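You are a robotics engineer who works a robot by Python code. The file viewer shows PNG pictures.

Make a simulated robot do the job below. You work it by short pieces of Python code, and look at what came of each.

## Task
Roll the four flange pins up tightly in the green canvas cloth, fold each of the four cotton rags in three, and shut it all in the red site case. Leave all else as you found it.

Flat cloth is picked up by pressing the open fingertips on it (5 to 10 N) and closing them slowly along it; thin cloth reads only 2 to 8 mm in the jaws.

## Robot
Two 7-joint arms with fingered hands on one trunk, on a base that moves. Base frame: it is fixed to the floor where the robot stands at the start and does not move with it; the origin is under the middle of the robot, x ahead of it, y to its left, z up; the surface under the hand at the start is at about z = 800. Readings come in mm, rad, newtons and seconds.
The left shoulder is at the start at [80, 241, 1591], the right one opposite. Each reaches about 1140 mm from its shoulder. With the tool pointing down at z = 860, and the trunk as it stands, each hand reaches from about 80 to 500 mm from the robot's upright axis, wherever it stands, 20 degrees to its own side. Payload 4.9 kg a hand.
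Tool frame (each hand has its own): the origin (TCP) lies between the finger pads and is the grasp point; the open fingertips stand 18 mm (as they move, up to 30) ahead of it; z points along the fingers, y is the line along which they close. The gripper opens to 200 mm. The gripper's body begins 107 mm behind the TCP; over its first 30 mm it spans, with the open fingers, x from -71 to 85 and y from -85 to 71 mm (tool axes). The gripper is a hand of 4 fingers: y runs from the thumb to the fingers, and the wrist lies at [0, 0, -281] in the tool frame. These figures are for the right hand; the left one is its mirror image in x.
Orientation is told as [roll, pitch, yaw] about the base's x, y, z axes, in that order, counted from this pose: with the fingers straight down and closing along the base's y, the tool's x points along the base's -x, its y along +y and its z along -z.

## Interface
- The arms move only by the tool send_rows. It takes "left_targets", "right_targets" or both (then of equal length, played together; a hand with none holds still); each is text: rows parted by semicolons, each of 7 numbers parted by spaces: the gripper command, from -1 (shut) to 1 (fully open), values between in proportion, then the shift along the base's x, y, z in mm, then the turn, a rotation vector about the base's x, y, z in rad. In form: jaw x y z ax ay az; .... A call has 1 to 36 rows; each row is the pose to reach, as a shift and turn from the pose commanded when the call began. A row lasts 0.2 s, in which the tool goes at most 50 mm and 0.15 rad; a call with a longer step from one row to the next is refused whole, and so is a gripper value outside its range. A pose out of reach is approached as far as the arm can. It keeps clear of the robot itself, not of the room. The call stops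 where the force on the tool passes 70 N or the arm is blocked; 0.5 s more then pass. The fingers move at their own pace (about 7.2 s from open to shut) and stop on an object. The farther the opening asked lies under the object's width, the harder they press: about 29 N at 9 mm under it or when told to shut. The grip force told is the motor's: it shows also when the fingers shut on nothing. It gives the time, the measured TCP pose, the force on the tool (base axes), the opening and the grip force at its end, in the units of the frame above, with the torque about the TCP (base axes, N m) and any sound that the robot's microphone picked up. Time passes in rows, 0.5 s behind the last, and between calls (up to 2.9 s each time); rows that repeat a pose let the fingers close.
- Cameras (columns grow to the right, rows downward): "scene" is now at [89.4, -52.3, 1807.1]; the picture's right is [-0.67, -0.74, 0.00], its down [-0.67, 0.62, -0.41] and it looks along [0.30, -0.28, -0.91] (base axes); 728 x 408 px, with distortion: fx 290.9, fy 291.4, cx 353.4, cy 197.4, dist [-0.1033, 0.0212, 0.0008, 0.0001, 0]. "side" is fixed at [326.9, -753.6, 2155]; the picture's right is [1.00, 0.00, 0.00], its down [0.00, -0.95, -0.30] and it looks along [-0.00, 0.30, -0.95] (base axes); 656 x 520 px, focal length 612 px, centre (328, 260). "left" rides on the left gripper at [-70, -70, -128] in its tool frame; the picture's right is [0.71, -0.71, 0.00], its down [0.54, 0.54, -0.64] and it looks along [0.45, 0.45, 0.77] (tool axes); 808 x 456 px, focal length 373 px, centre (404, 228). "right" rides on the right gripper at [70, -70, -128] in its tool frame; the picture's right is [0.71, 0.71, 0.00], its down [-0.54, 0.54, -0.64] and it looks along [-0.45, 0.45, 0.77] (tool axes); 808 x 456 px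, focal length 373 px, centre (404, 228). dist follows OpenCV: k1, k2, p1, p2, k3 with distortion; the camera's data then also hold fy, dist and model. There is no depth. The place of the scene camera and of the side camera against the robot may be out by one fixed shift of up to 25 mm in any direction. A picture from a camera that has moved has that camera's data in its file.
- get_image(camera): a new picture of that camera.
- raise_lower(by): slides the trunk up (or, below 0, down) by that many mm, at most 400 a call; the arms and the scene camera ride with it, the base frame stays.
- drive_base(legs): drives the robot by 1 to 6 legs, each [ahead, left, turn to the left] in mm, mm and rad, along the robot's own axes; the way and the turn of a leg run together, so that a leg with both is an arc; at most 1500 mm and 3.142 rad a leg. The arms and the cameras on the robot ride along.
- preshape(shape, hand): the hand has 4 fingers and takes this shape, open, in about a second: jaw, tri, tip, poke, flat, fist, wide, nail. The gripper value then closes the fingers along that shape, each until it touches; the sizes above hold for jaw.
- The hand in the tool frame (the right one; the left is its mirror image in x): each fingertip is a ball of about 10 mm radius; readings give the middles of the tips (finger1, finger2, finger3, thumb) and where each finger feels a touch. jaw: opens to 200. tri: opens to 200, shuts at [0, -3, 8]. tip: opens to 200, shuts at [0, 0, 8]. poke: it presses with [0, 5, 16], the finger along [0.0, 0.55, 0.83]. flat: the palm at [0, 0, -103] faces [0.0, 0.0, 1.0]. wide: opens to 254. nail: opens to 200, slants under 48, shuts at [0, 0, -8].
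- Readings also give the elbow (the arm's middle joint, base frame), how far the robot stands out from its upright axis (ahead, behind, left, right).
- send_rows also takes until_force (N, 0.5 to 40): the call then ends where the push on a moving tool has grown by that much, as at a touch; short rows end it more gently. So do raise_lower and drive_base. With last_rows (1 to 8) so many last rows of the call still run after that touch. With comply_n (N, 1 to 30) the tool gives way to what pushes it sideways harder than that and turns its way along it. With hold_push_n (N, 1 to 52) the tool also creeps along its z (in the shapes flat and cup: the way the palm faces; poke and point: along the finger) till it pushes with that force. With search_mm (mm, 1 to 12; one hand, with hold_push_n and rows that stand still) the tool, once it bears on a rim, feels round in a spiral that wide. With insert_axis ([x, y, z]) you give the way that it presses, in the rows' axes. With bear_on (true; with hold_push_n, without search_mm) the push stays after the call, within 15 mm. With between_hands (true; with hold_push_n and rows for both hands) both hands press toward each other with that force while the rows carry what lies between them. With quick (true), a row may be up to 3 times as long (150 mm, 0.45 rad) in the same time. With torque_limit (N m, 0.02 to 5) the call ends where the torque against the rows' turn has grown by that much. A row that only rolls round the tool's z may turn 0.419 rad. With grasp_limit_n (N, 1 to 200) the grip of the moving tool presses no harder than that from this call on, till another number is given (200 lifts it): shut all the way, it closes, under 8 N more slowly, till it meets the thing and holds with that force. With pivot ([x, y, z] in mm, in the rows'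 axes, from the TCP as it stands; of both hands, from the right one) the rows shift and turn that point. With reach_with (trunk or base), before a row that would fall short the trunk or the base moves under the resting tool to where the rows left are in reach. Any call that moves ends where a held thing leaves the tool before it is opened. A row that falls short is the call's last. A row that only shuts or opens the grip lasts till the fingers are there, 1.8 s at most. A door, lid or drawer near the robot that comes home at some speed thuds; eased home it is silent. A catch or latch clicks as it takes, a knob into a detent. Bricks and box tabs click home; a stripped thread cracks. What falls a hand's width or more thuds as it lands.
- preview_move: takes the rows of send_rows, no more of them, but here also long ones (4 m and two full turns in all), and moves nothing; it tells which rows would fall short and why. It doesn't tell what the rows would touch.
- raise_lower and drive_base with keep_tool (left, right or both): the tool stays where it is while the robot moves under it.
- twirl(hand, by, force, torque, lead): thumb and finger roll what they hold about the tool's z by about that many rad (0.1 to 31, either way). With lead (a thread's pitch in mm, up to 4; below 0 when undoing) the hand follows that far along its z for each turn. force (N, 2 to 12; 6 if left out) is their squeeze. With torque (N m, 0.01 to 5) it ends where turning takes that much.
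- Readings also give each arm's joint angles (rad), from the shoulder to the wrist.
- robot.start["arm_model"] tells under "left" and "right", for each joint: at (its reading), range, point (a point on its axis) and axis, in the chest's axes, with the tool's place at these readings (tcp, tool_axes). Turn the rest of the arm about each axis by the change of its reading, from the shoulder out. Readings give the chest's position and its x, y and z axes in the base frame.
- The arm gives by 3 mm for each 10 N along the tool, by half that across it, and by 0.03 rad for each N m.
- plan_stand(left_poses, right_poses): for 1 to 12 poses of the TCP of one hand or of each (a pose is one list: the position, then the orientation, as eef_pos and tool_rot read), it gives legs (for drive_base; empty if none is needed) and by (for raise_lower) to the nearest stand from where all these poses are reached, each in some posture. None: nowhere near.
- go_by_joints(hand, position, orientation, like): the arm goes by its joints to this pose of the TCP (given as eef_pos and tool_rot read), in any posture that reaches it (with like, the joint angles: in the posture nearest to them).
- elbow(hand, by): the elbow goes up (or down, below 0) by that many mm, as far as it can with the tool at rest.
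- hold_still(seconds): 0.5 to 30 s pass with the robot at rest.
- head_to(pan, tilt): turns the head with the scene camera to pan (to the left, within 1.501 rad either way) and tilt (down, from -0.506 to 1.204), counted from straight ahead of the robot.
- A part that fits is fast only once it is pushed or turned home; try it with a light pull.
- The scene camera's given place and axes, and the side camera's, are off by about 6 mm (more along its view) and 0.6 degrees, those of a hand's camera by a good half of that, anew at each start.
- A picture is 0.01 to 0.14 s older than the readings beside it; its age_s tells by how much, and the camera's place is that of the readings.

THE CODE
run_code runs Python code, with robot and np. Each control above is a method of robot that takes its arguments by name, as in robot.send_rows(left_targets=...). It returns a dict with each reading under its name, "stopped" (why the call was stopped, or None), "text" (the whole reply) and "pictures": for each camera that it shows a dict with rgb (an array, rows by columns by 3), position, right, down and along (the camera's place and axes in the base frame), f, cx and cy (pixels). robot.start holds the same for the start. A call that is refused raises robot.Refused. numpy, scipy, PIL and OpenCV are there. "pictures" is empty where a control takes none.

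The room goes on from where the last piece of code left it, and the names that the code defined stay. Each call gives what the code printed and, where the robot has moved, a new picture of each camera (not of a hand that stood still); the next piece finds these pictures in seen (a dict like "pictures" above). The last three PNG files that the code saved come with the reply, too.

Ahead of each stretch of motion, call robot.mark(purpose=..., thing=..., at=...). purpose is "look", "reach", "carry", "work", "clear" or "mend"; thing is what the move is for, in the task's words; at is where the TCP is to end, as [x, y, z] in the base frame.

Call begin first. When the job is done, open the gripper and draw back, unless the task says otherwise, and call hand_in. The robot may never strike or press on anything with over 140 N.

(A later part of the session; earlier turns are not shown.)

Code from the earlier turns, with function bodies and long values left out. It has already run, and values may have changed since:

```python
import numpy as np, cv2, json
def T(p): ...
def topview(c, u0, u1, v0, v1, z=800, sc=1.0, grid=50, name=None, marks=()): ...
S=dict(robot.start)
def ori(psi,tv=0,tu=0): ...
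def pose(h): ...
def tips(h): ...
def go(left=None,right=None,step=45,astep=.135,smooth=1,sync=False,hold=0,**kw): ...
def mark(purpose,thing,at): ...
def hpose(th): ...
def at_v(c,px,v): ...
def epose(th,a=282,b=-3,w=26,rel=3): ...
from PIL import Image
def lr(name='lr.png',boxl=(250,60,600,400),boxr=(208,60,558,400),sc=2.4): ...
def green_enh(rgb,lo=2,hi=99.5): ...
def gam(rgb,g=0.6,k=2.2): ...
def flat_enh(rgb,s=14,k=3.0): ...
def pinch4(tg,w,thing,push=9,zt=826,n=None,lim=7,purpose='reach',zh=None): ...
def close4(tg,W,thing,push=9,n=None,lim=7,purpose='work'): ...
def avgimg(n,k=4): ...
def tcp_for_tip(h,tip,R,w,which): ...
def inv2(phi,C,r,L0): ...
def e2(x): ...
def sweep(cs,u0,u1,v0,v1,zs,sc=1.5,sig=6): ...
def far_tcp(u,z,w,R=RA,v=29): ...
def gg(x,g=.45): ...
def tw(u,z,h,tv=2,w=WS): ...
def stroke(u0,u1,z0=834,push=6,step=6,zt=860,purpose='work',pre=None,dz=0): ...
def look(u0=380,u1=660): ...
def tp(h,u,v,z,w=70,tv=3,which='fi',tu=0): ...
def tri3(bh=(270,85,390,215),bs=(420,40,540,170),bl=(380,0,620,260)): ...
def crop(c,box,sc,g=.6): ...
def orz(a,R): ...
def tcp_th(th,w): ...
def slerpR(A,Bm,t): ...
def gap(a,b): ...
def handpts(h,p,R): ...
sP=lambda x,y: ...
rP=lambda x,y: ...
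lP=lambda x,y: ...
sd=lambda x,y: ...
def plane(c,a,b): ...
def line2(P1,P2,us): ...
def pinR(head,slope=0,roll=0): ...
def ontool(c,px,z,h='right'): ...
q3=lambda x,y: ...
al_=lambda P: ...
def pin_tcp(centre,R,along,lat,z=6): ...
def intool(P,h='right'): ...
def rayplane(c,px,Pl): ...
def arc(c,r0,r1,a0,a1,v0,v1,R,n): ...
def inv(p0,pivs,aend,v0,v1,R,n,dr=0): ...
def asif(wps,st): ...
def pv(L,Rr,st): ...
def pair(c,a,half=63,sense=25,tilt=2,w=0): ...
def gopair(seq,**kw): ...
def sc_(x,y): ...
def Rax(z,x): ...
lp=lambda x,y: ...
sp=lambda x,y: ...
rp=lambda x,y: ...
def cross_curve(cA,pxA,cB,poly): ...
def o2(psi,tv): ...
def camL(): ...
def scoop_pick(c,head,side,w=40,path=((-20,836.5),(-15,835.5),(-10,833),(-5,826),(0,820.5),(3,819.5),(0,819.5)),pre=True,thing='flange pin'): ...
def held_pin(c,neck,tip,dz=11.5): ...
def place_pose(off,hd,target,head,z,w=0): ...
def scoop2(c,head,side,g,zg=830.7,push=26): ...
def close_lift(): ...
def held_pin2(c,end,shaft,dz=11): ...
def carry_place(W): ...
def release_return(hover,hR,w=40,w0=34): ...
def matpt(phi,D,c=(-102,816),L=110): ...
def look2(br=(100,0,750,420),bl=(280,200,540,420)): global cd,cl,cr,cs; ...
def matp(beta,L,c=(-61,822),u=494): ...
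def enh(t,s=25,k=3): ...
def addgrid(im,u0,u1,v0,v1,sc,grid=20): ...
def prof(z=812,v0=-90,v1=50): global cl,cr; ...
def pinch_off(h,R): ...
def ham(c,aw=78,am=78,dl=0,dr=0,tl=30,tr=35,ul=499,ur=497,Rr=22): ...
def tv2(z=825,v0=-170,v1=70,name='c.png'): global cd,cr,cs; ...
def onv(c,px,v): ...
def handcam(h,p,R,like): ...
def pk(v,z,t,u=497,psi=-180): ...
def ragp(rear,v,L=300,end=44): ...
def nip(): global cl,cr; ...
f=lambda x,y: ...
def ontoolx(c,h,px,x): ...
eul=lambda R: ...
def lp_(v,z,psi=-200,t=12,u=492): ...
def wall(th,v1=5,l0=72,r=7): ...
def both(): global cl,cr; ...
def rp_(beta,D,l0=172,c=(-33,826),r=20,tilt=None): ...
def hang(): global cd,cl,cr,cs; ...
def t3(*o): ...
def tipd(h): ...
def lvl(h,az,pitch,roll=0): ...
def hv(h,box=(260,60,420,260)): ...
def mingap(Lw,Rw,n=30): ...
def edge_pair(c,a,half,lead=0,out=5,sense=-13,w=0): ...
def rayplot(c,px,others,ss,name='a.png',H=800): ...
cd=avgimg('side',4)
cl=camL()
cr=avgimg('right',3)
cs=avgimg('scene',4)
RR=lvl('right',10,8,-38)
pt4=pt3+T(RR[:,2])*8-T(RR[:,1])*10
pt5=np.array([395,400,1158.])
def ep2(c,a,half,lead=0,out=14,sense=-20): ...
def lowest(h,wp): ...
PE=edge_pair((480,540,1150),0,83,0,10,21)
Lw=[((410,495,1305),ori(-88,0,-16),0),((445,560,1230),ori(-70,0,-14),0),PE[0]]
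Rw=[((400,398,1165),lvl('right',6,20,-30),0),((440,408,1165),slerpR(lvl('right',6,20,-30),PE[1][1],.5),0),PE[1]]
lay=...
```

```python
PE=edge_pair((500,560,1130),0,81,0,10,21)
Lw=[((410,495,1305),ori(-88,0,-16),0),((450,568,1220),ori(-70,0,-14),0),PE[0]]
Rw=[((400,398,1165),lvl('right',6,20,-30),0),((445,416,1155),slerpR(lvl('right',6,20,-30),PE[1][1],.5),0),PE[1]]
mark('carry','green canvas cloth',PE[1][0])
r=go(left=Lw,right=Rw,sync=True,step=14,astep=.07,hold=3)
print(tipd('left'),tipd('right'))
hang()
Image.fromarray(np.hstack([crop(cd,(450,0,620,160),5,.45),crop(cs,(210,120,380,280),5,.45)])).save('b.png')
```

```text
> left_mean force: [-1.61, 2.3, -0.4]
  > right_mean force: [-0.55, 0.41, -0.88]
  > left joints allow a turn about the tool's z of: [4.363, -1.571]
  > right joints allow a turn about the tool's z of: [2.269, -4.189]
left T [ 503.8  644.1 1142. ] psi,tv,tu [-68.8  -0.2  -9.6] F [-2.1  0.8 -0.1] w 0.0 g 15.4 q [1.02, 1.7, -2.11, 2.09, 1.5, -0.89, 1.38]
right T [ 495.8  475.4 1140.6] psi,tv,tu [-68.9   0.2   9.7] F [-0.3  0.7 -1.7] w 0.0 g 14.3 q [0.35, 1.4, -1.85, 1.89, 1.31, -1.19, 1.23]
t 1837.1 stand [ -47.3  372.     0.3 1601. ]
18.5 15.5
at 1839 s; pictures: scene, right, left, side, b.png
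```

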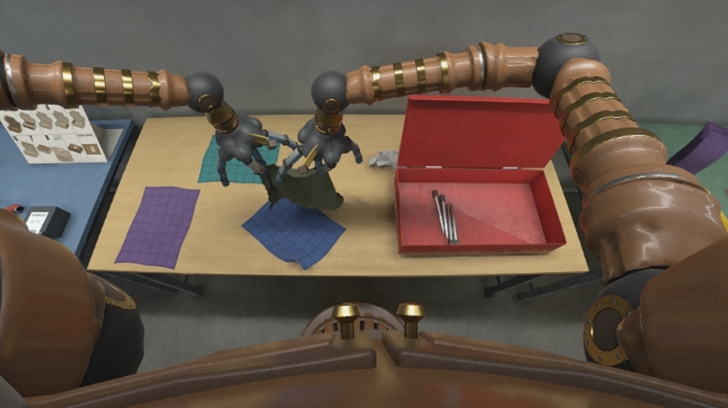

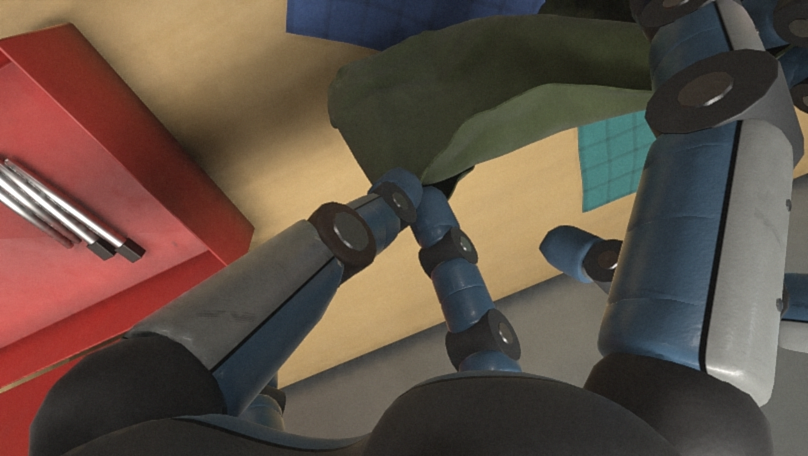

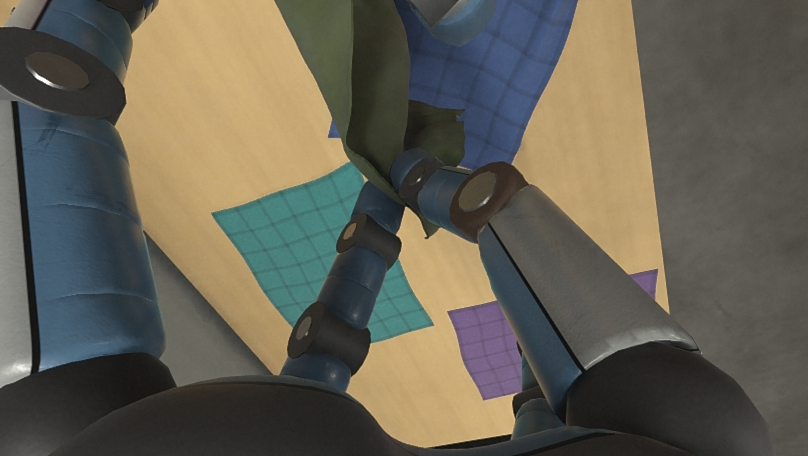

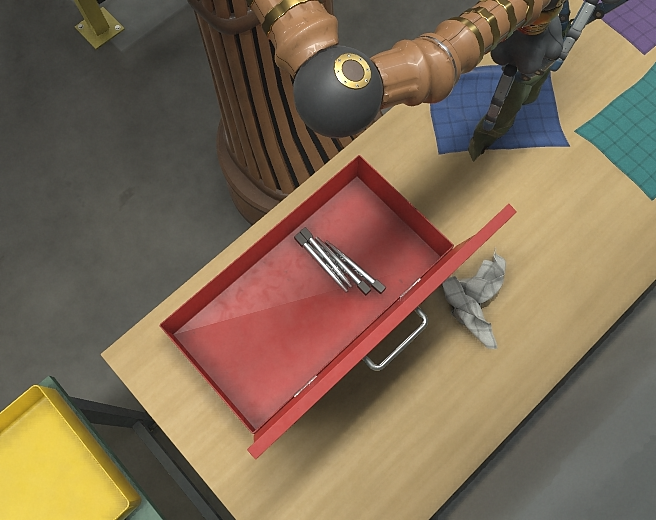

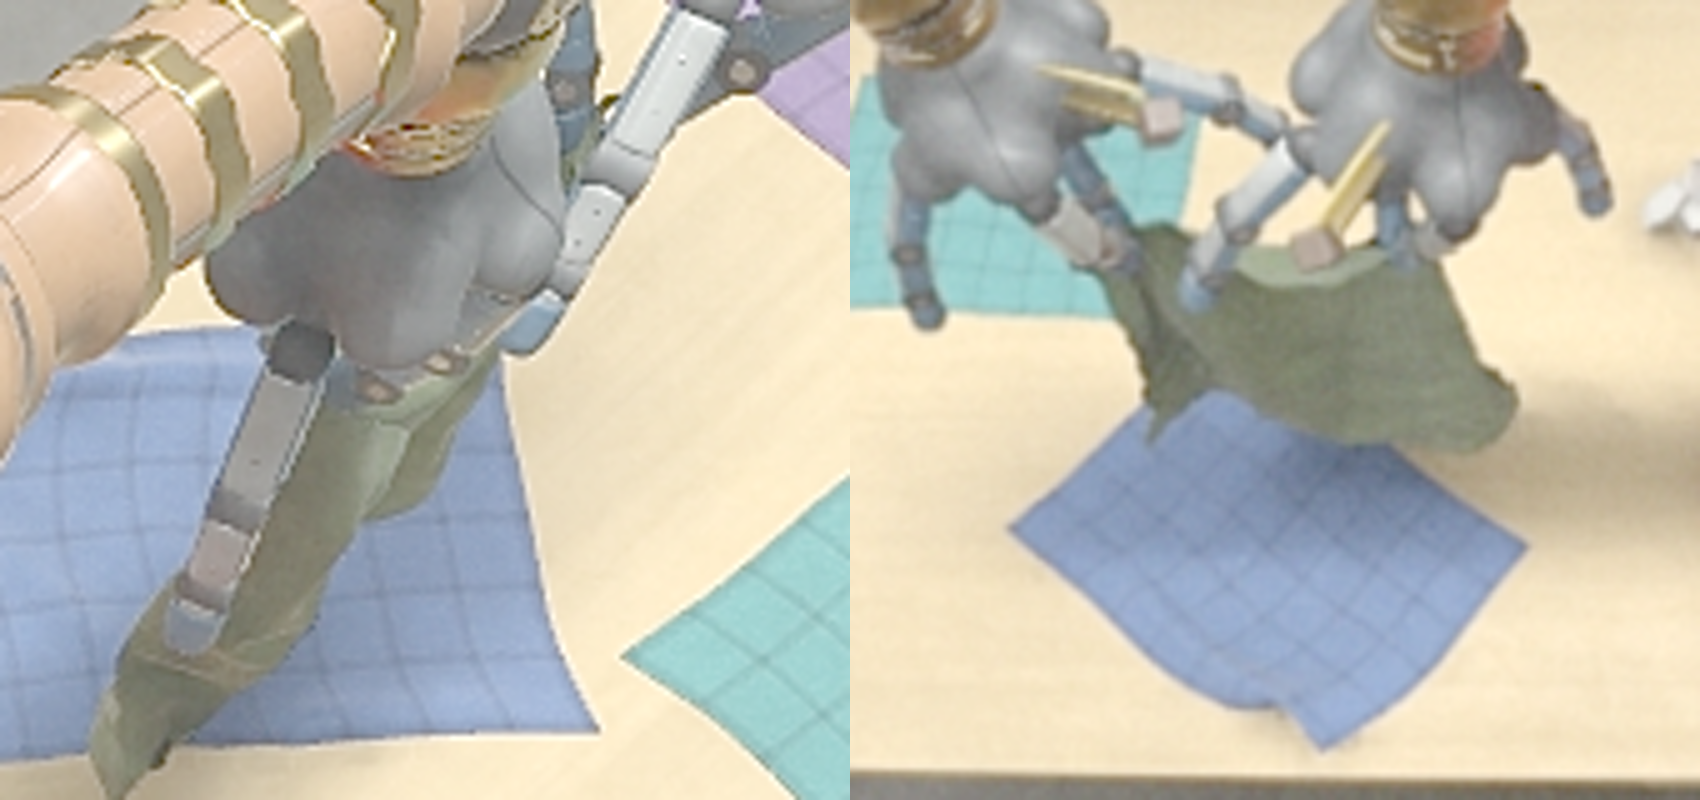

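```python
lay=[edge_pair((570,625,1075),-3,83,0,9,21),edge_pair((588,656,1030),-6,84,2,8,21),edge_pair((572,658,1000),-7,84,4,7,21),edge_pair((530,658,980),-7,84,7,6,21),edge_pair((490,658,945),-7,84,9,5,22)]
mark('carry','green canvas cloth',lay[-1][1][0])
r=gopair(lay,step=16)
print(tipd('left'),tipd('right'))
hang()
Image.fromarray(np.hstack([crop(cd,(450,0,620,170),5,.45),crop(cs,(210,120,380,290),5,.45)])).save('b.png')
```

```text
> left joints allow a turn about the tool's z of: [4.538, -2.967]
  > right joints allow a turn about the tool's z of: [2.094, -4.712]
left T [500.2 743.9 955.5] psi,tv,tu [-75.1  -8.2  -6.1] F [-1.7  0.5 -0.4] w 0.0 g 15.0 q [1.17, 1.39, -2.31, 1.86, 1.03, -0.78, 1.22]
right T [472.8 572.5 954.4] psi,tv,tu [-75.4  -9.7   3.8] F [-0.1 -0.   0.1] w 0.0 g 14.1 q [-0.02, 1.19, -2.01, 1.53, 0.97, -1.12, 1.56]
t 1844.2 stand [ -47.3  372.     0.3 1600.2]
18.5 15.5
at 1846 s; pictures: scene, right, left, side, b.png
```

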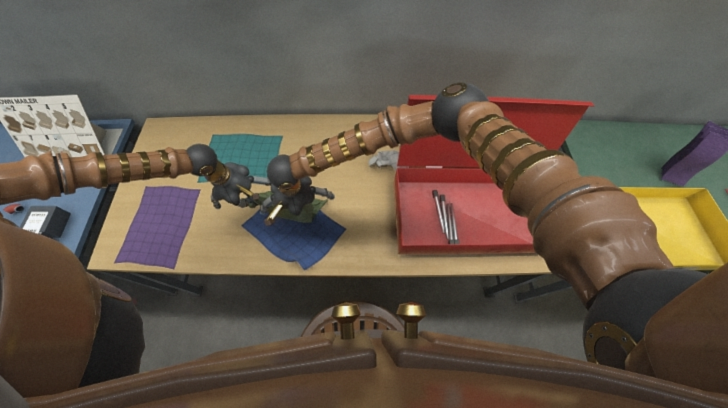

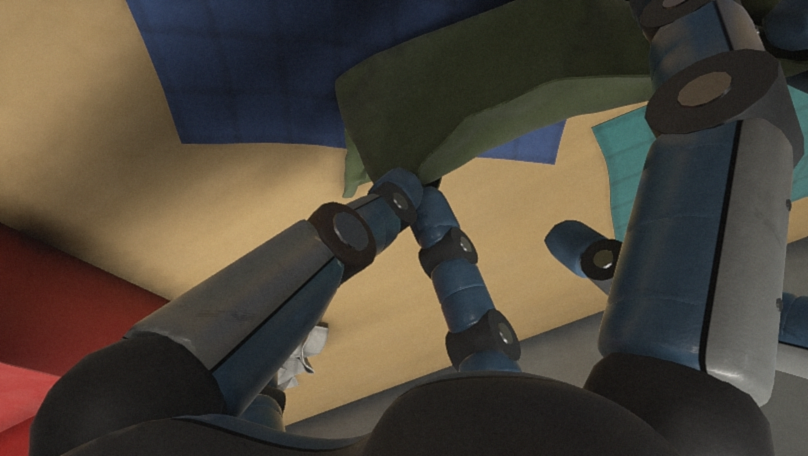

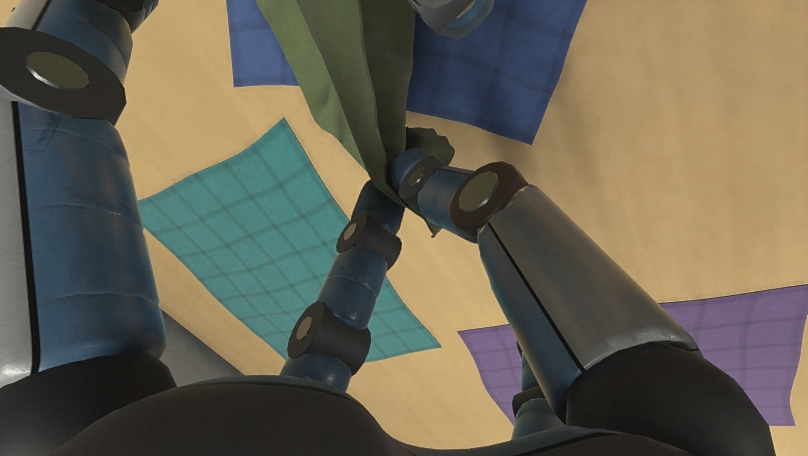

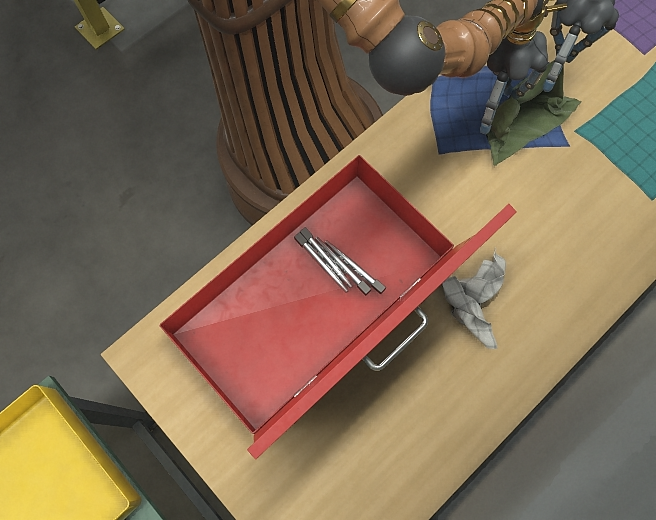

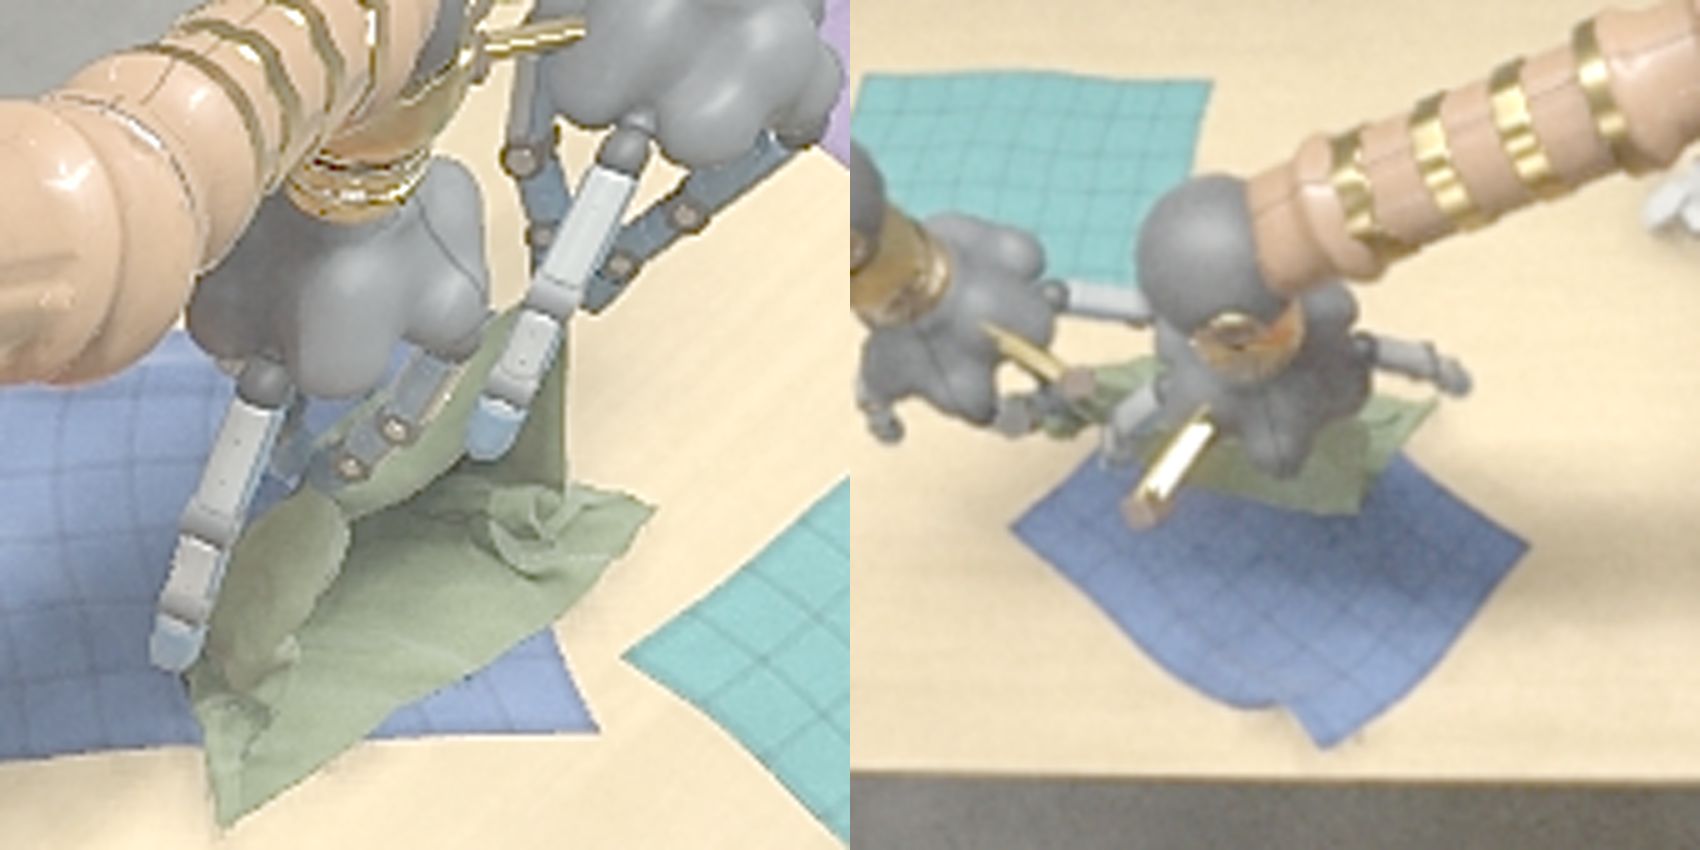

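```python
cd=avgimg('side',4)
Image.fromarray(gg(topview(cd,380,680,420,840,z=803,sc=3,grid=20),.55)).save('a.png')
```

```text
at 1851 s; pictures: a.png
```

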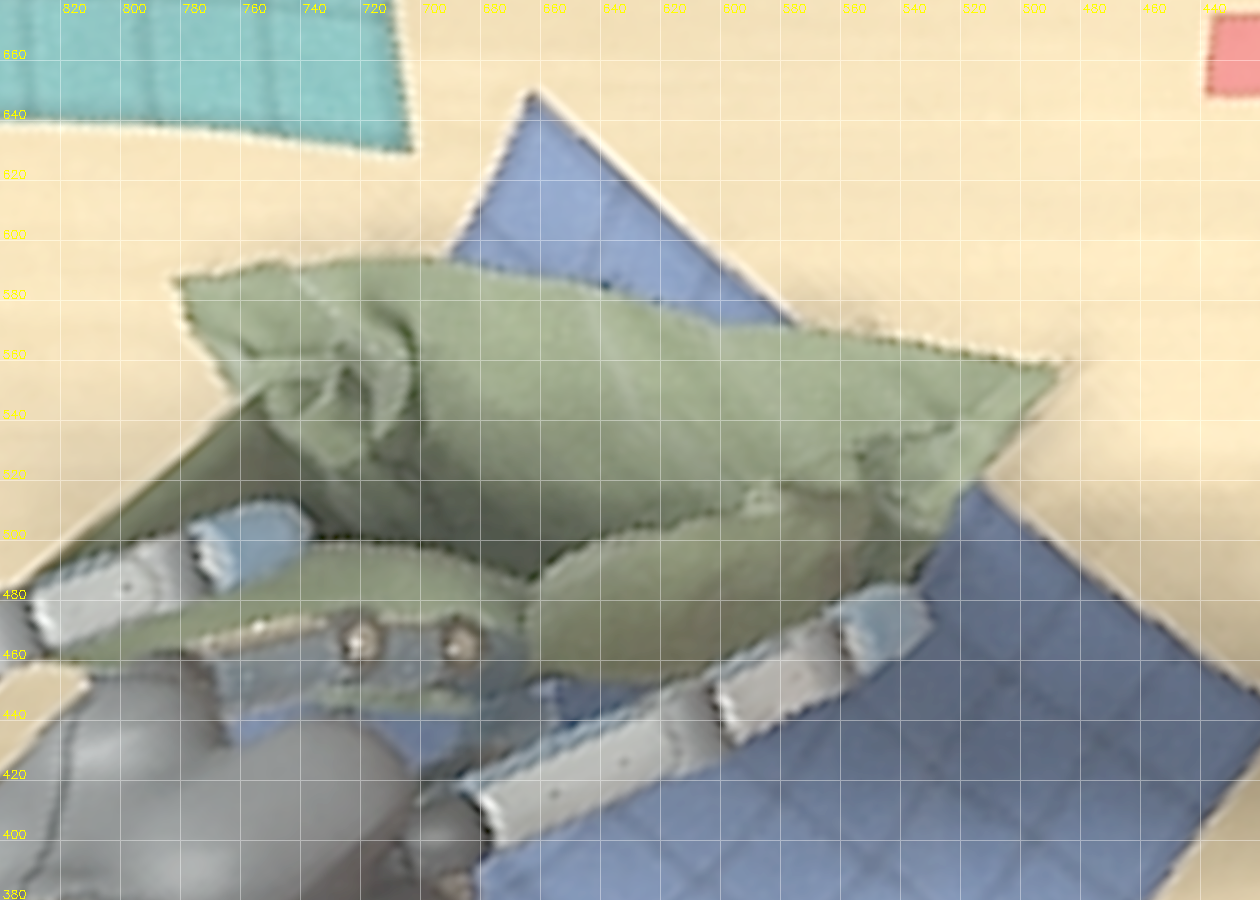

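```python
lay=[edge_pair((440,657,905),-4,84,11,5,22),edge_pair((385,656,858),-2,84,12,5,22),edge_pair((352,655,830),-2,84,12,5,22)]
mark('carry','green canvas cloth',lay[-1][1][0])
r=gopair(lay,step=12)
print(tipd('left'),tipd('right'))
hang();cd=avgimg('side',4)
Image.fromarray(gg(topview(cd,280,680,400,840,z=803,sc=2.6,grid=20),.55)).save('a.png')
```

```text
> left joints allow a turn about the tool's z of: [4.363, -2.094]
  > right joints allow a turn about the tool's z of: [2.094, -5.236]
left T [355.  741.3 842.6] psi,tv,tu [-70.  -11.9  -5.6] F [-1.9  0.  -0.5] w 0.0 g 15.6 q [1.47, 1.16, -2.55, 1.89, 0.51, -0.74, 1.43]
right T [341.8 567.3 840.2] psi,tv,tu [-70.1 -12.2   4.5] F [ 0.2 -0.6 -0.4] w 0.0 g 13.8 q [-0.12, 0.99, -2.14, 1.51, 0.67, -1.09, 1.77]
t 1855.8 stand [ -47.3  372.     0.3 1601.3]
17.5 15.5
at 1859 s; pictures: scene, right, left, side, a.png
```

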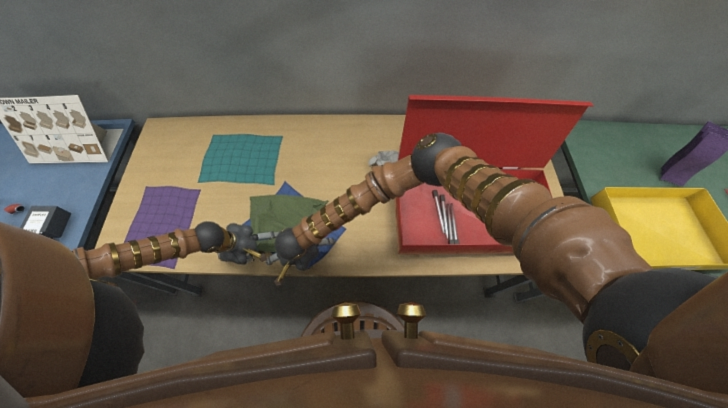

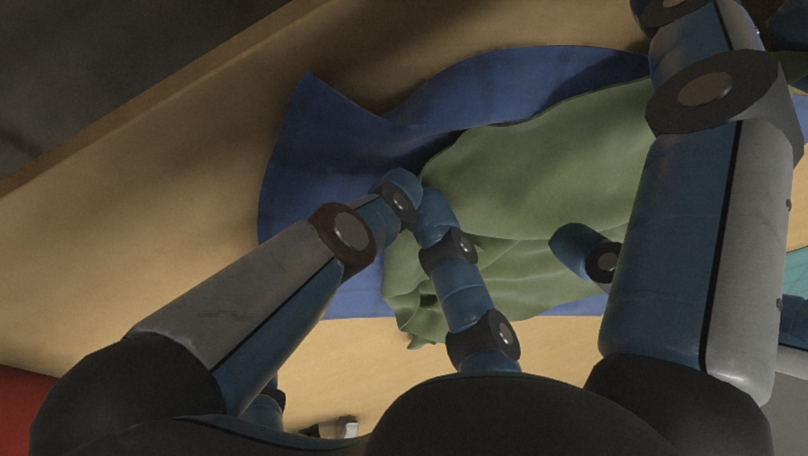

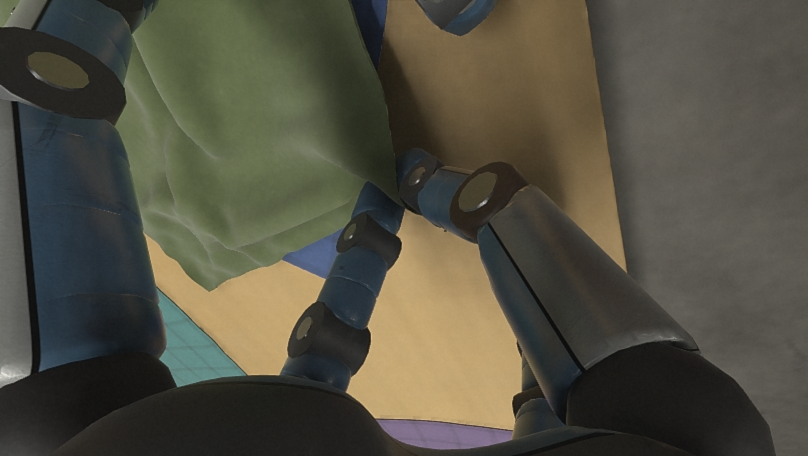

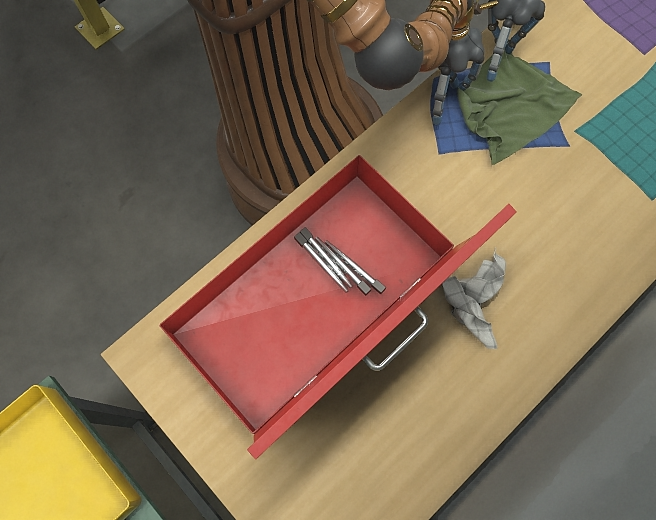

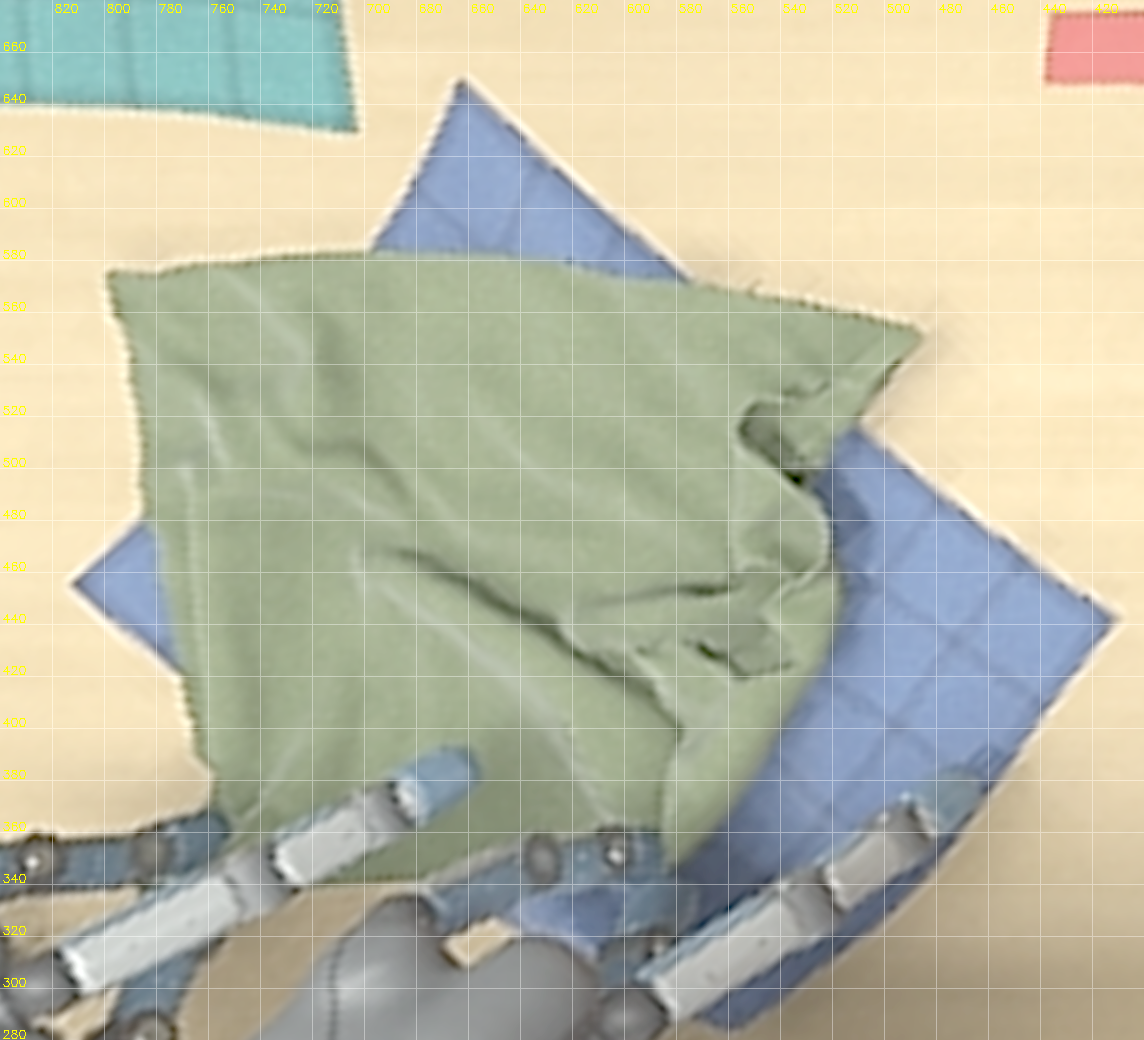

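```python
P=edge_pair((344,677,826),-1,84,12,3,22)
print(lowest('left',P[0]),lowest('right',P[1]))
mark('carry','green canvas cloth',P[1][0])
r=gopair([P],step=7,quiet=True)
pR,RR=P[1][0],P[1][1]
mark('clear','green canvas cloth',[390,520,905])
Rw=[(pR,RR,14),(pR+[-4,-6,14],RR,26),((350,555,885),ori(-62,-8,6),36),((390,520,905),ori(-55,-4,6),40)]
print(mingap([P[0]]*4,Rw)[::3])
r=go(right=Rw,step=12,astep=.08)
hang();cd=avgimg('side',4);cr=avgimg('right',3)
Image.fromarray(np.hstack([gg(topview(c,300,600,440,800,z=806,sc=2.6,grid=20),.5) for c in (cd,cr)])).save('a.png')
Image.fromarray(crop(cr,(230,0,680,300),3.5,.5)).save('b.png')
```

```text
[846, 828, 816, 824] [825, 826, 833, 826]
[(45, 167), (50, 172), (58, 180), (68, 188), (75, 198), (74, 207), (71, 217), (69, 227), (67, 237), (67, 247)]
  > right joints allow a turn about the tool's z of: [2.618, -4.712]
right T [390.6 519.7 905.5] psi,tv,tu [-54.9  -4.2   6.1] F [-0.1 -0.1 -1.1] w 39.7 g 0.1 q [0.05, 1.19, -2.19, 1.66, 0.93, -0.97, 1.35]
t 1865.1 stand [ -47.3  372.     0.3 1601. ]
at 1870 s; pictures: scene, right, left, side, a.png, b.png
```

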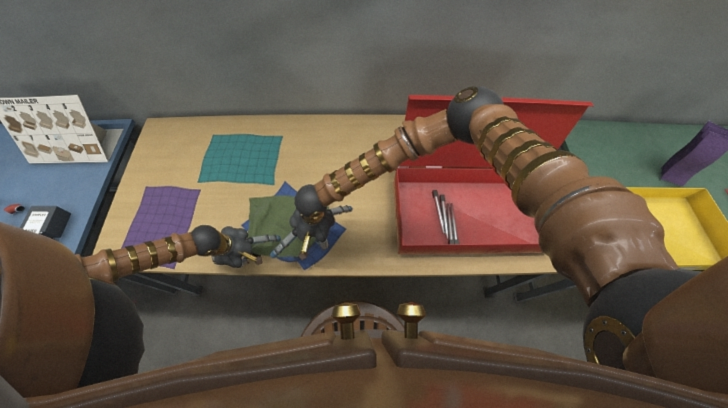

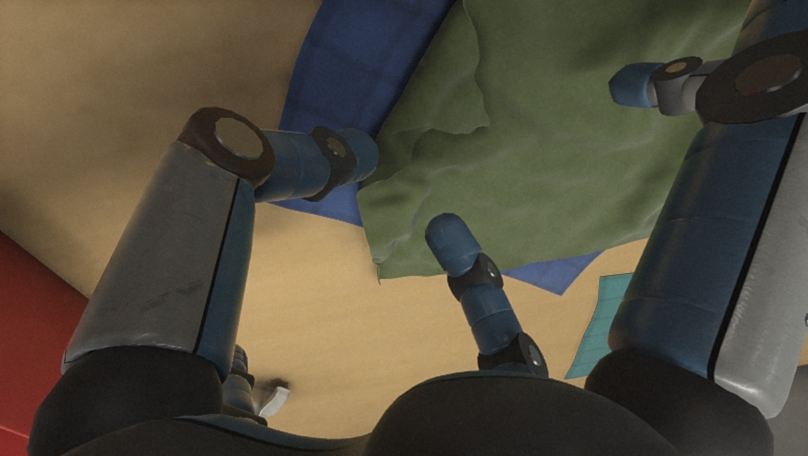

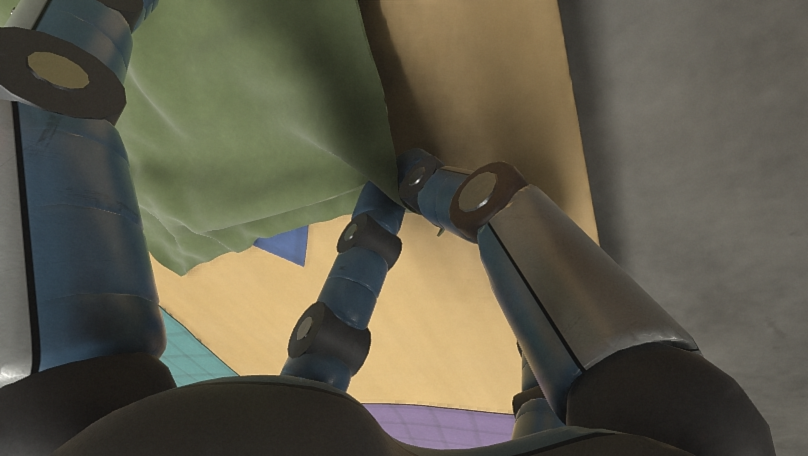

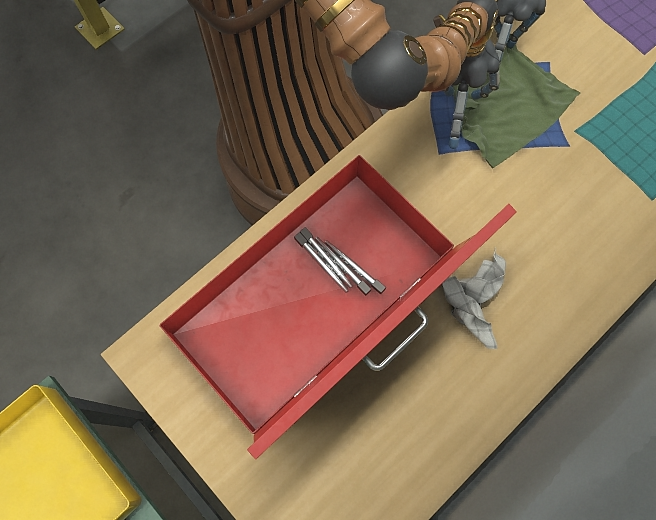

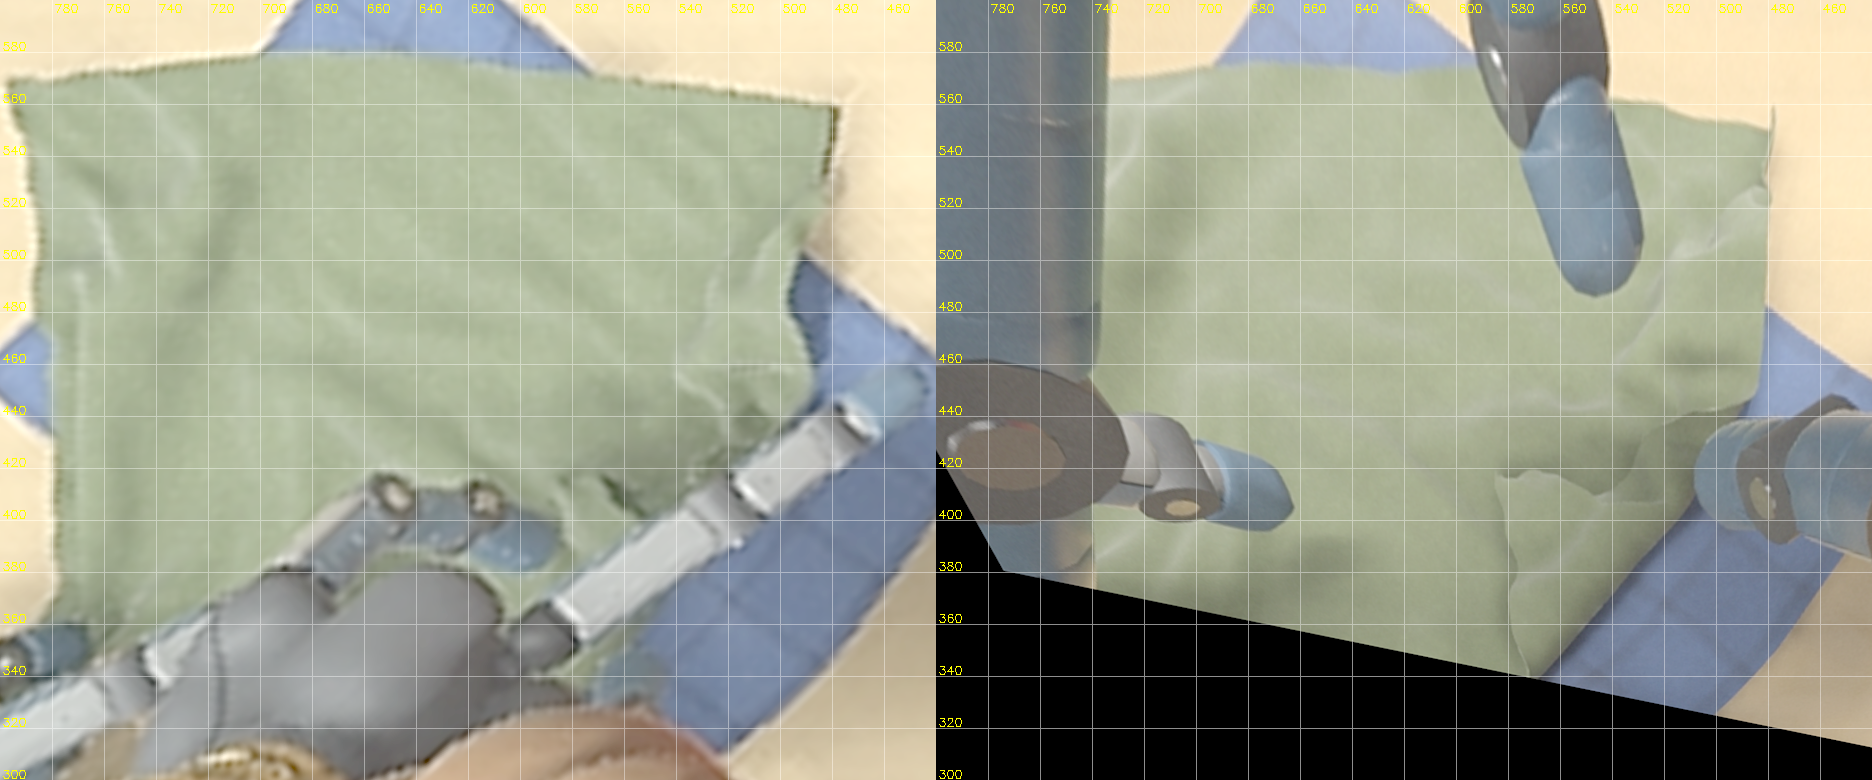

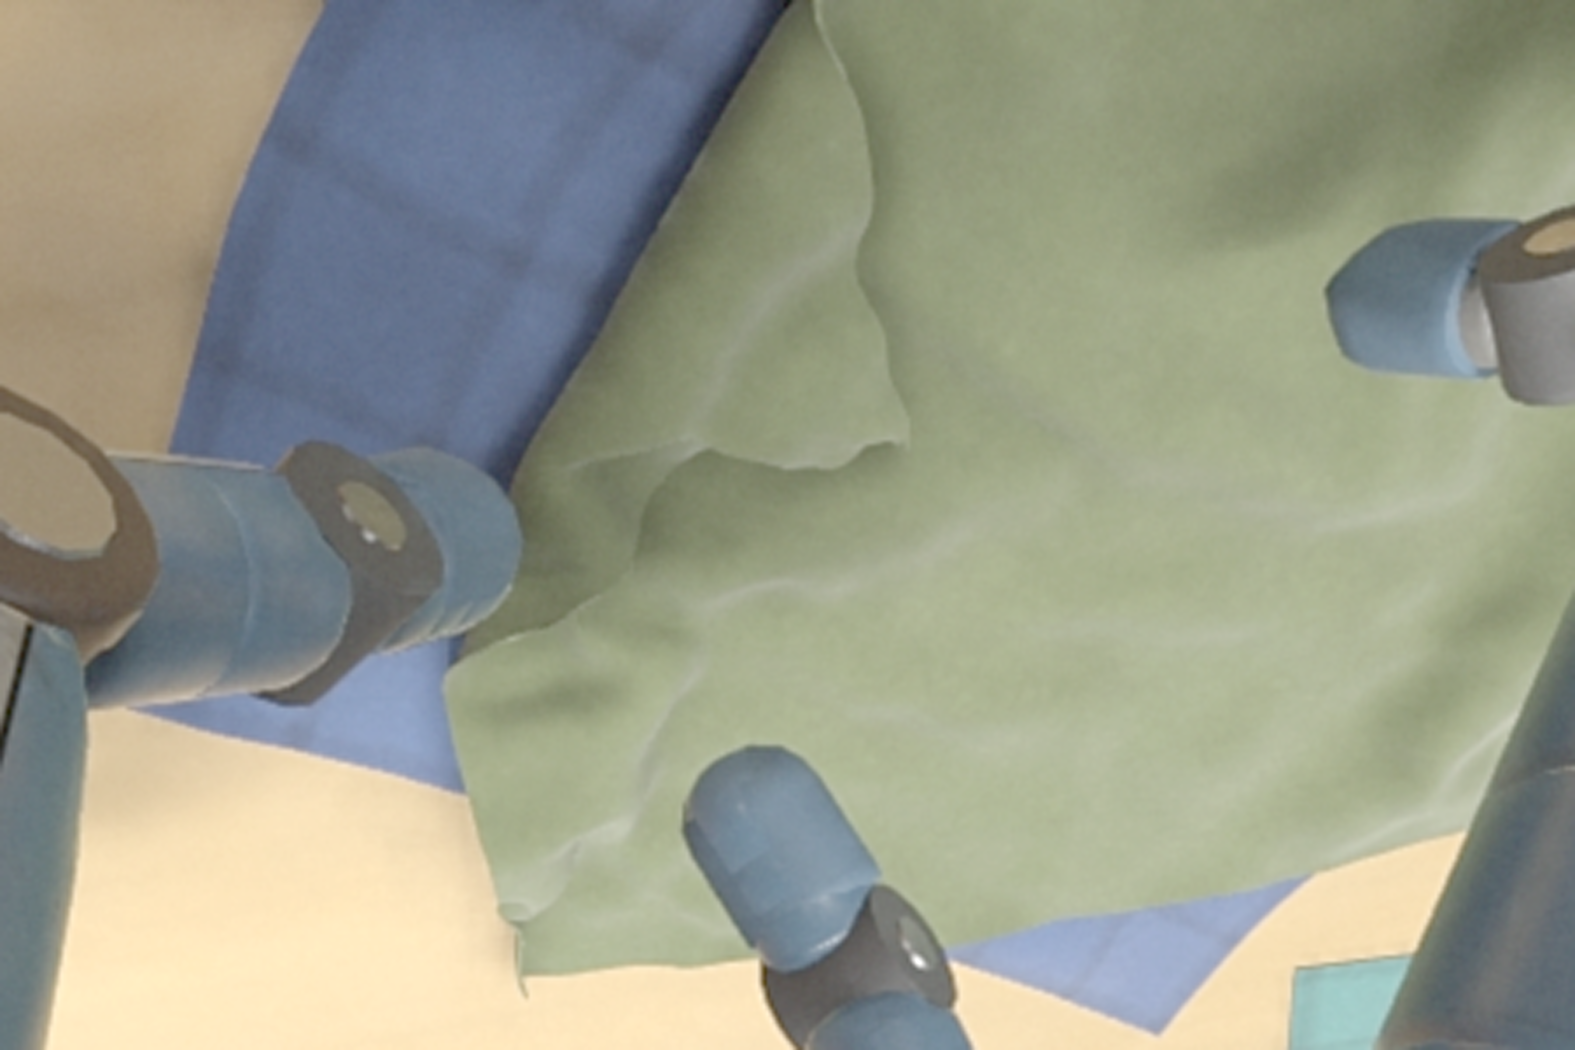

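```python
Rb=ori(-128)
Rw=[((430,570,880),ori(-100,-2,3),20),((436,604,845),Rb,13),((436,606,825.5),Rb,13)]
PLn=(T(pose('left')[0]),pose('left')[1],0)
print(mingap([PLn]*3,Rw)[::2])
mark('reach','green canvas cloth',[436,606,825])
r=go(right=Rw,step=14,astep=.1)
print(tips('right'))
cr=avgimg('right',3);Image.fromarray(crop(cr,(200,0,650,300),3.5,.5)).save('b.png')
```

```text
[(70, 254), (51, 249), (30, 244), (12, 238), (16, 233), (35, 228), (54, 223), (74, 218), (83, 213), (71, 207), (59, 200), (45, 194), (33, 188), (22, 182), (17, 179)]
  > right joints allow a turn about the tool's z of: [1.047, -5.236]
right T [434.8 605.7 825.4] psi,tv,tu [-127.8    0.2   -0. ] F [-0.4 -0.2 -0.8] w 12.4 g 0.1 q [-0.24, 0.92, -1.82, 1.03, 1.08, -1.07, 2.14]
t 1874.5 stand [ -47.3  372.     0.3 1599.9]
[[520.2 715.9 832.4]
 [448.4 596.2 817.6]
 [345.9 491.2 837.5]
 [421.4 615.4 817.4]]
at 1875 s; pictures: scene, right, side, b.png
```

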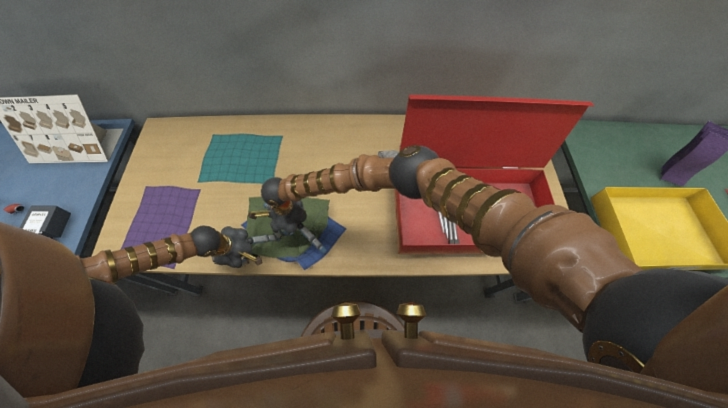

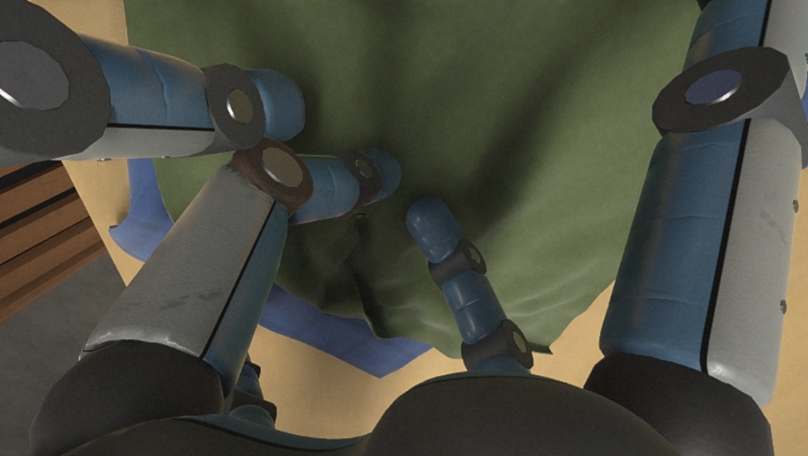

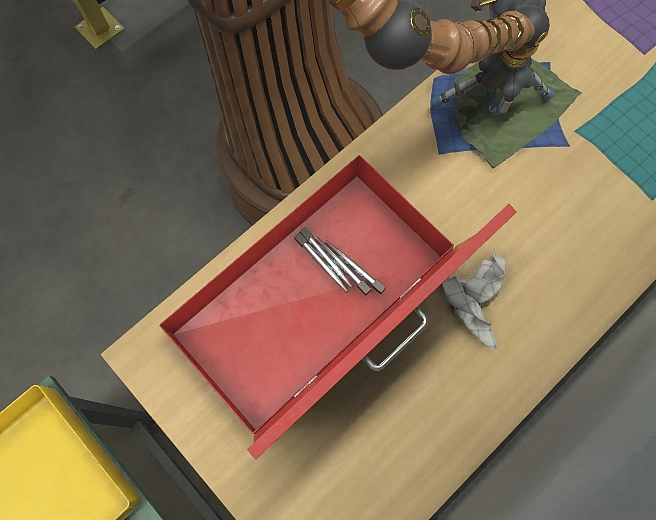

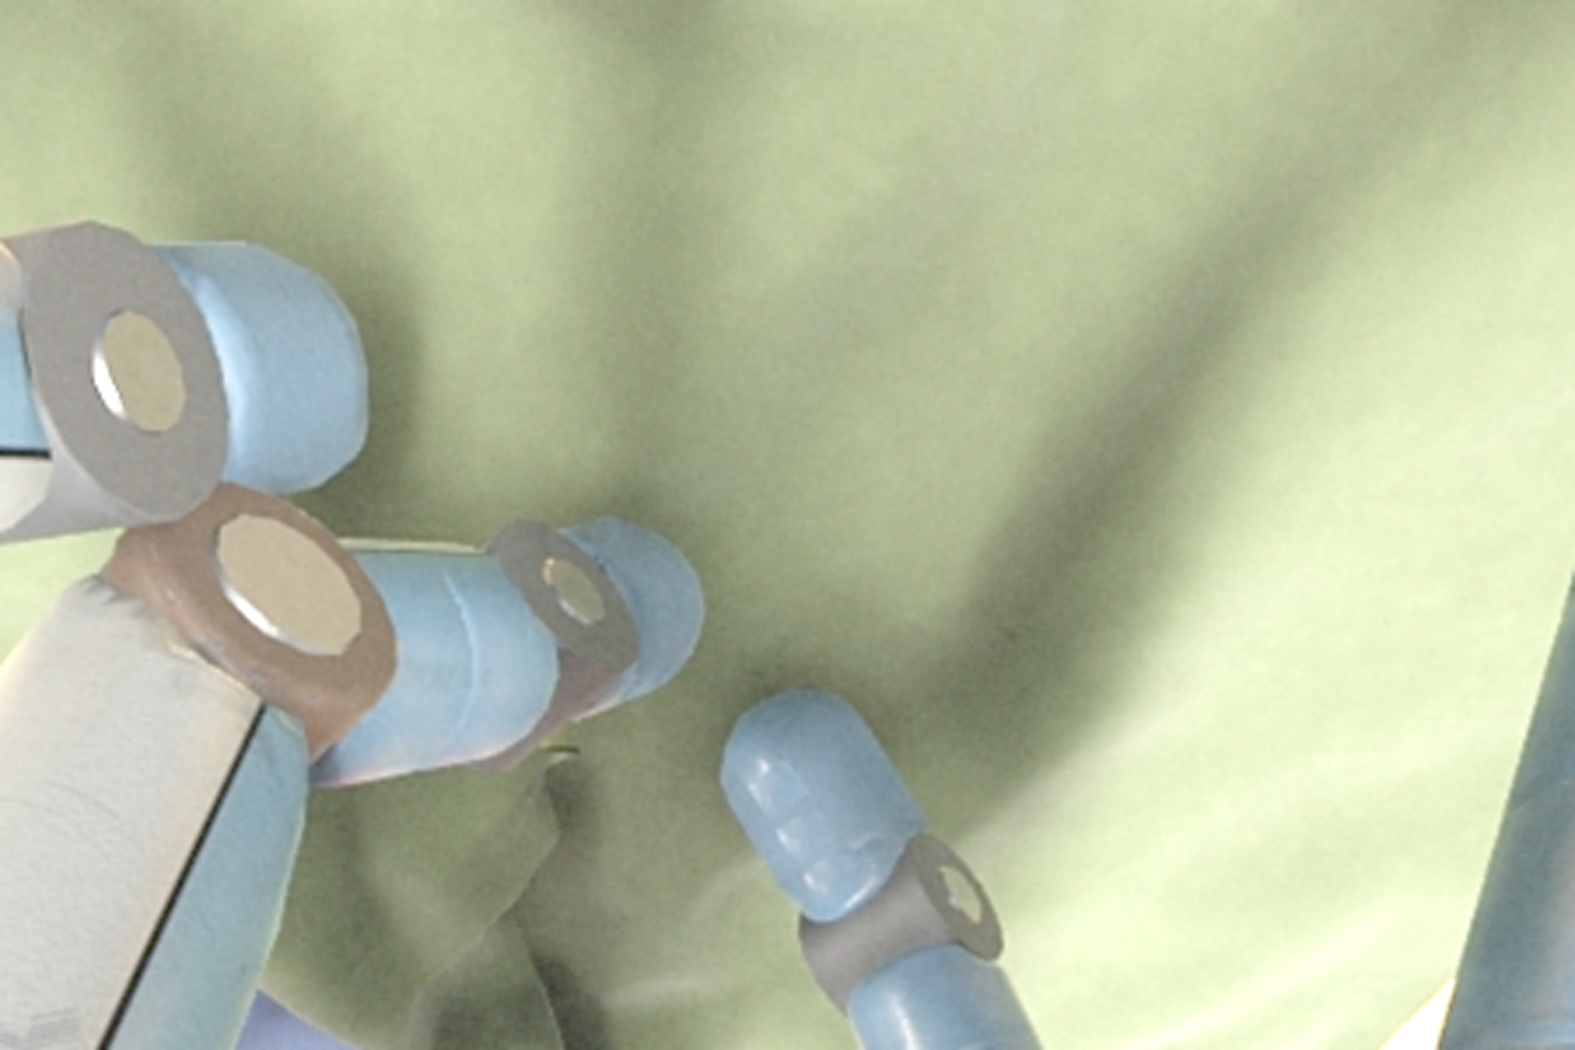

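```python
mark('work','green canvas cloth',[378,532,824])
r=go(right=[((428,596,823.8),Rb,13),((378,532,823.8),Rb,13)],step=8)
cr=avgimg('right',3);cd=avgimg('side',3);Image.fromarray(crop(cr,(200,0,650,400),2.6,.5)).save('b.png')
Image.fromarray(gg(topview(cd,280,620,400,840,z=803,sc=2.6,grid=20),.55)).save('a.png')
```

```text
> right joints allow a turn about the tool's z of: [1.222, -5.585]
right T [378.9 532.3 823.8] psi,tv,tu [-128.2   -0.3    0. ] F [ 0.2  1.1 -0.5] w 12.4 g 0.1 q [0.01, 0.89, -1.98, 1.36, 0.91, -1.12, 2.33]
t 1877.6 stand [ -47.3  372.     0.3 1600.6]
at 1878 s; pictures: scene, right, side, b.png, a.png
```

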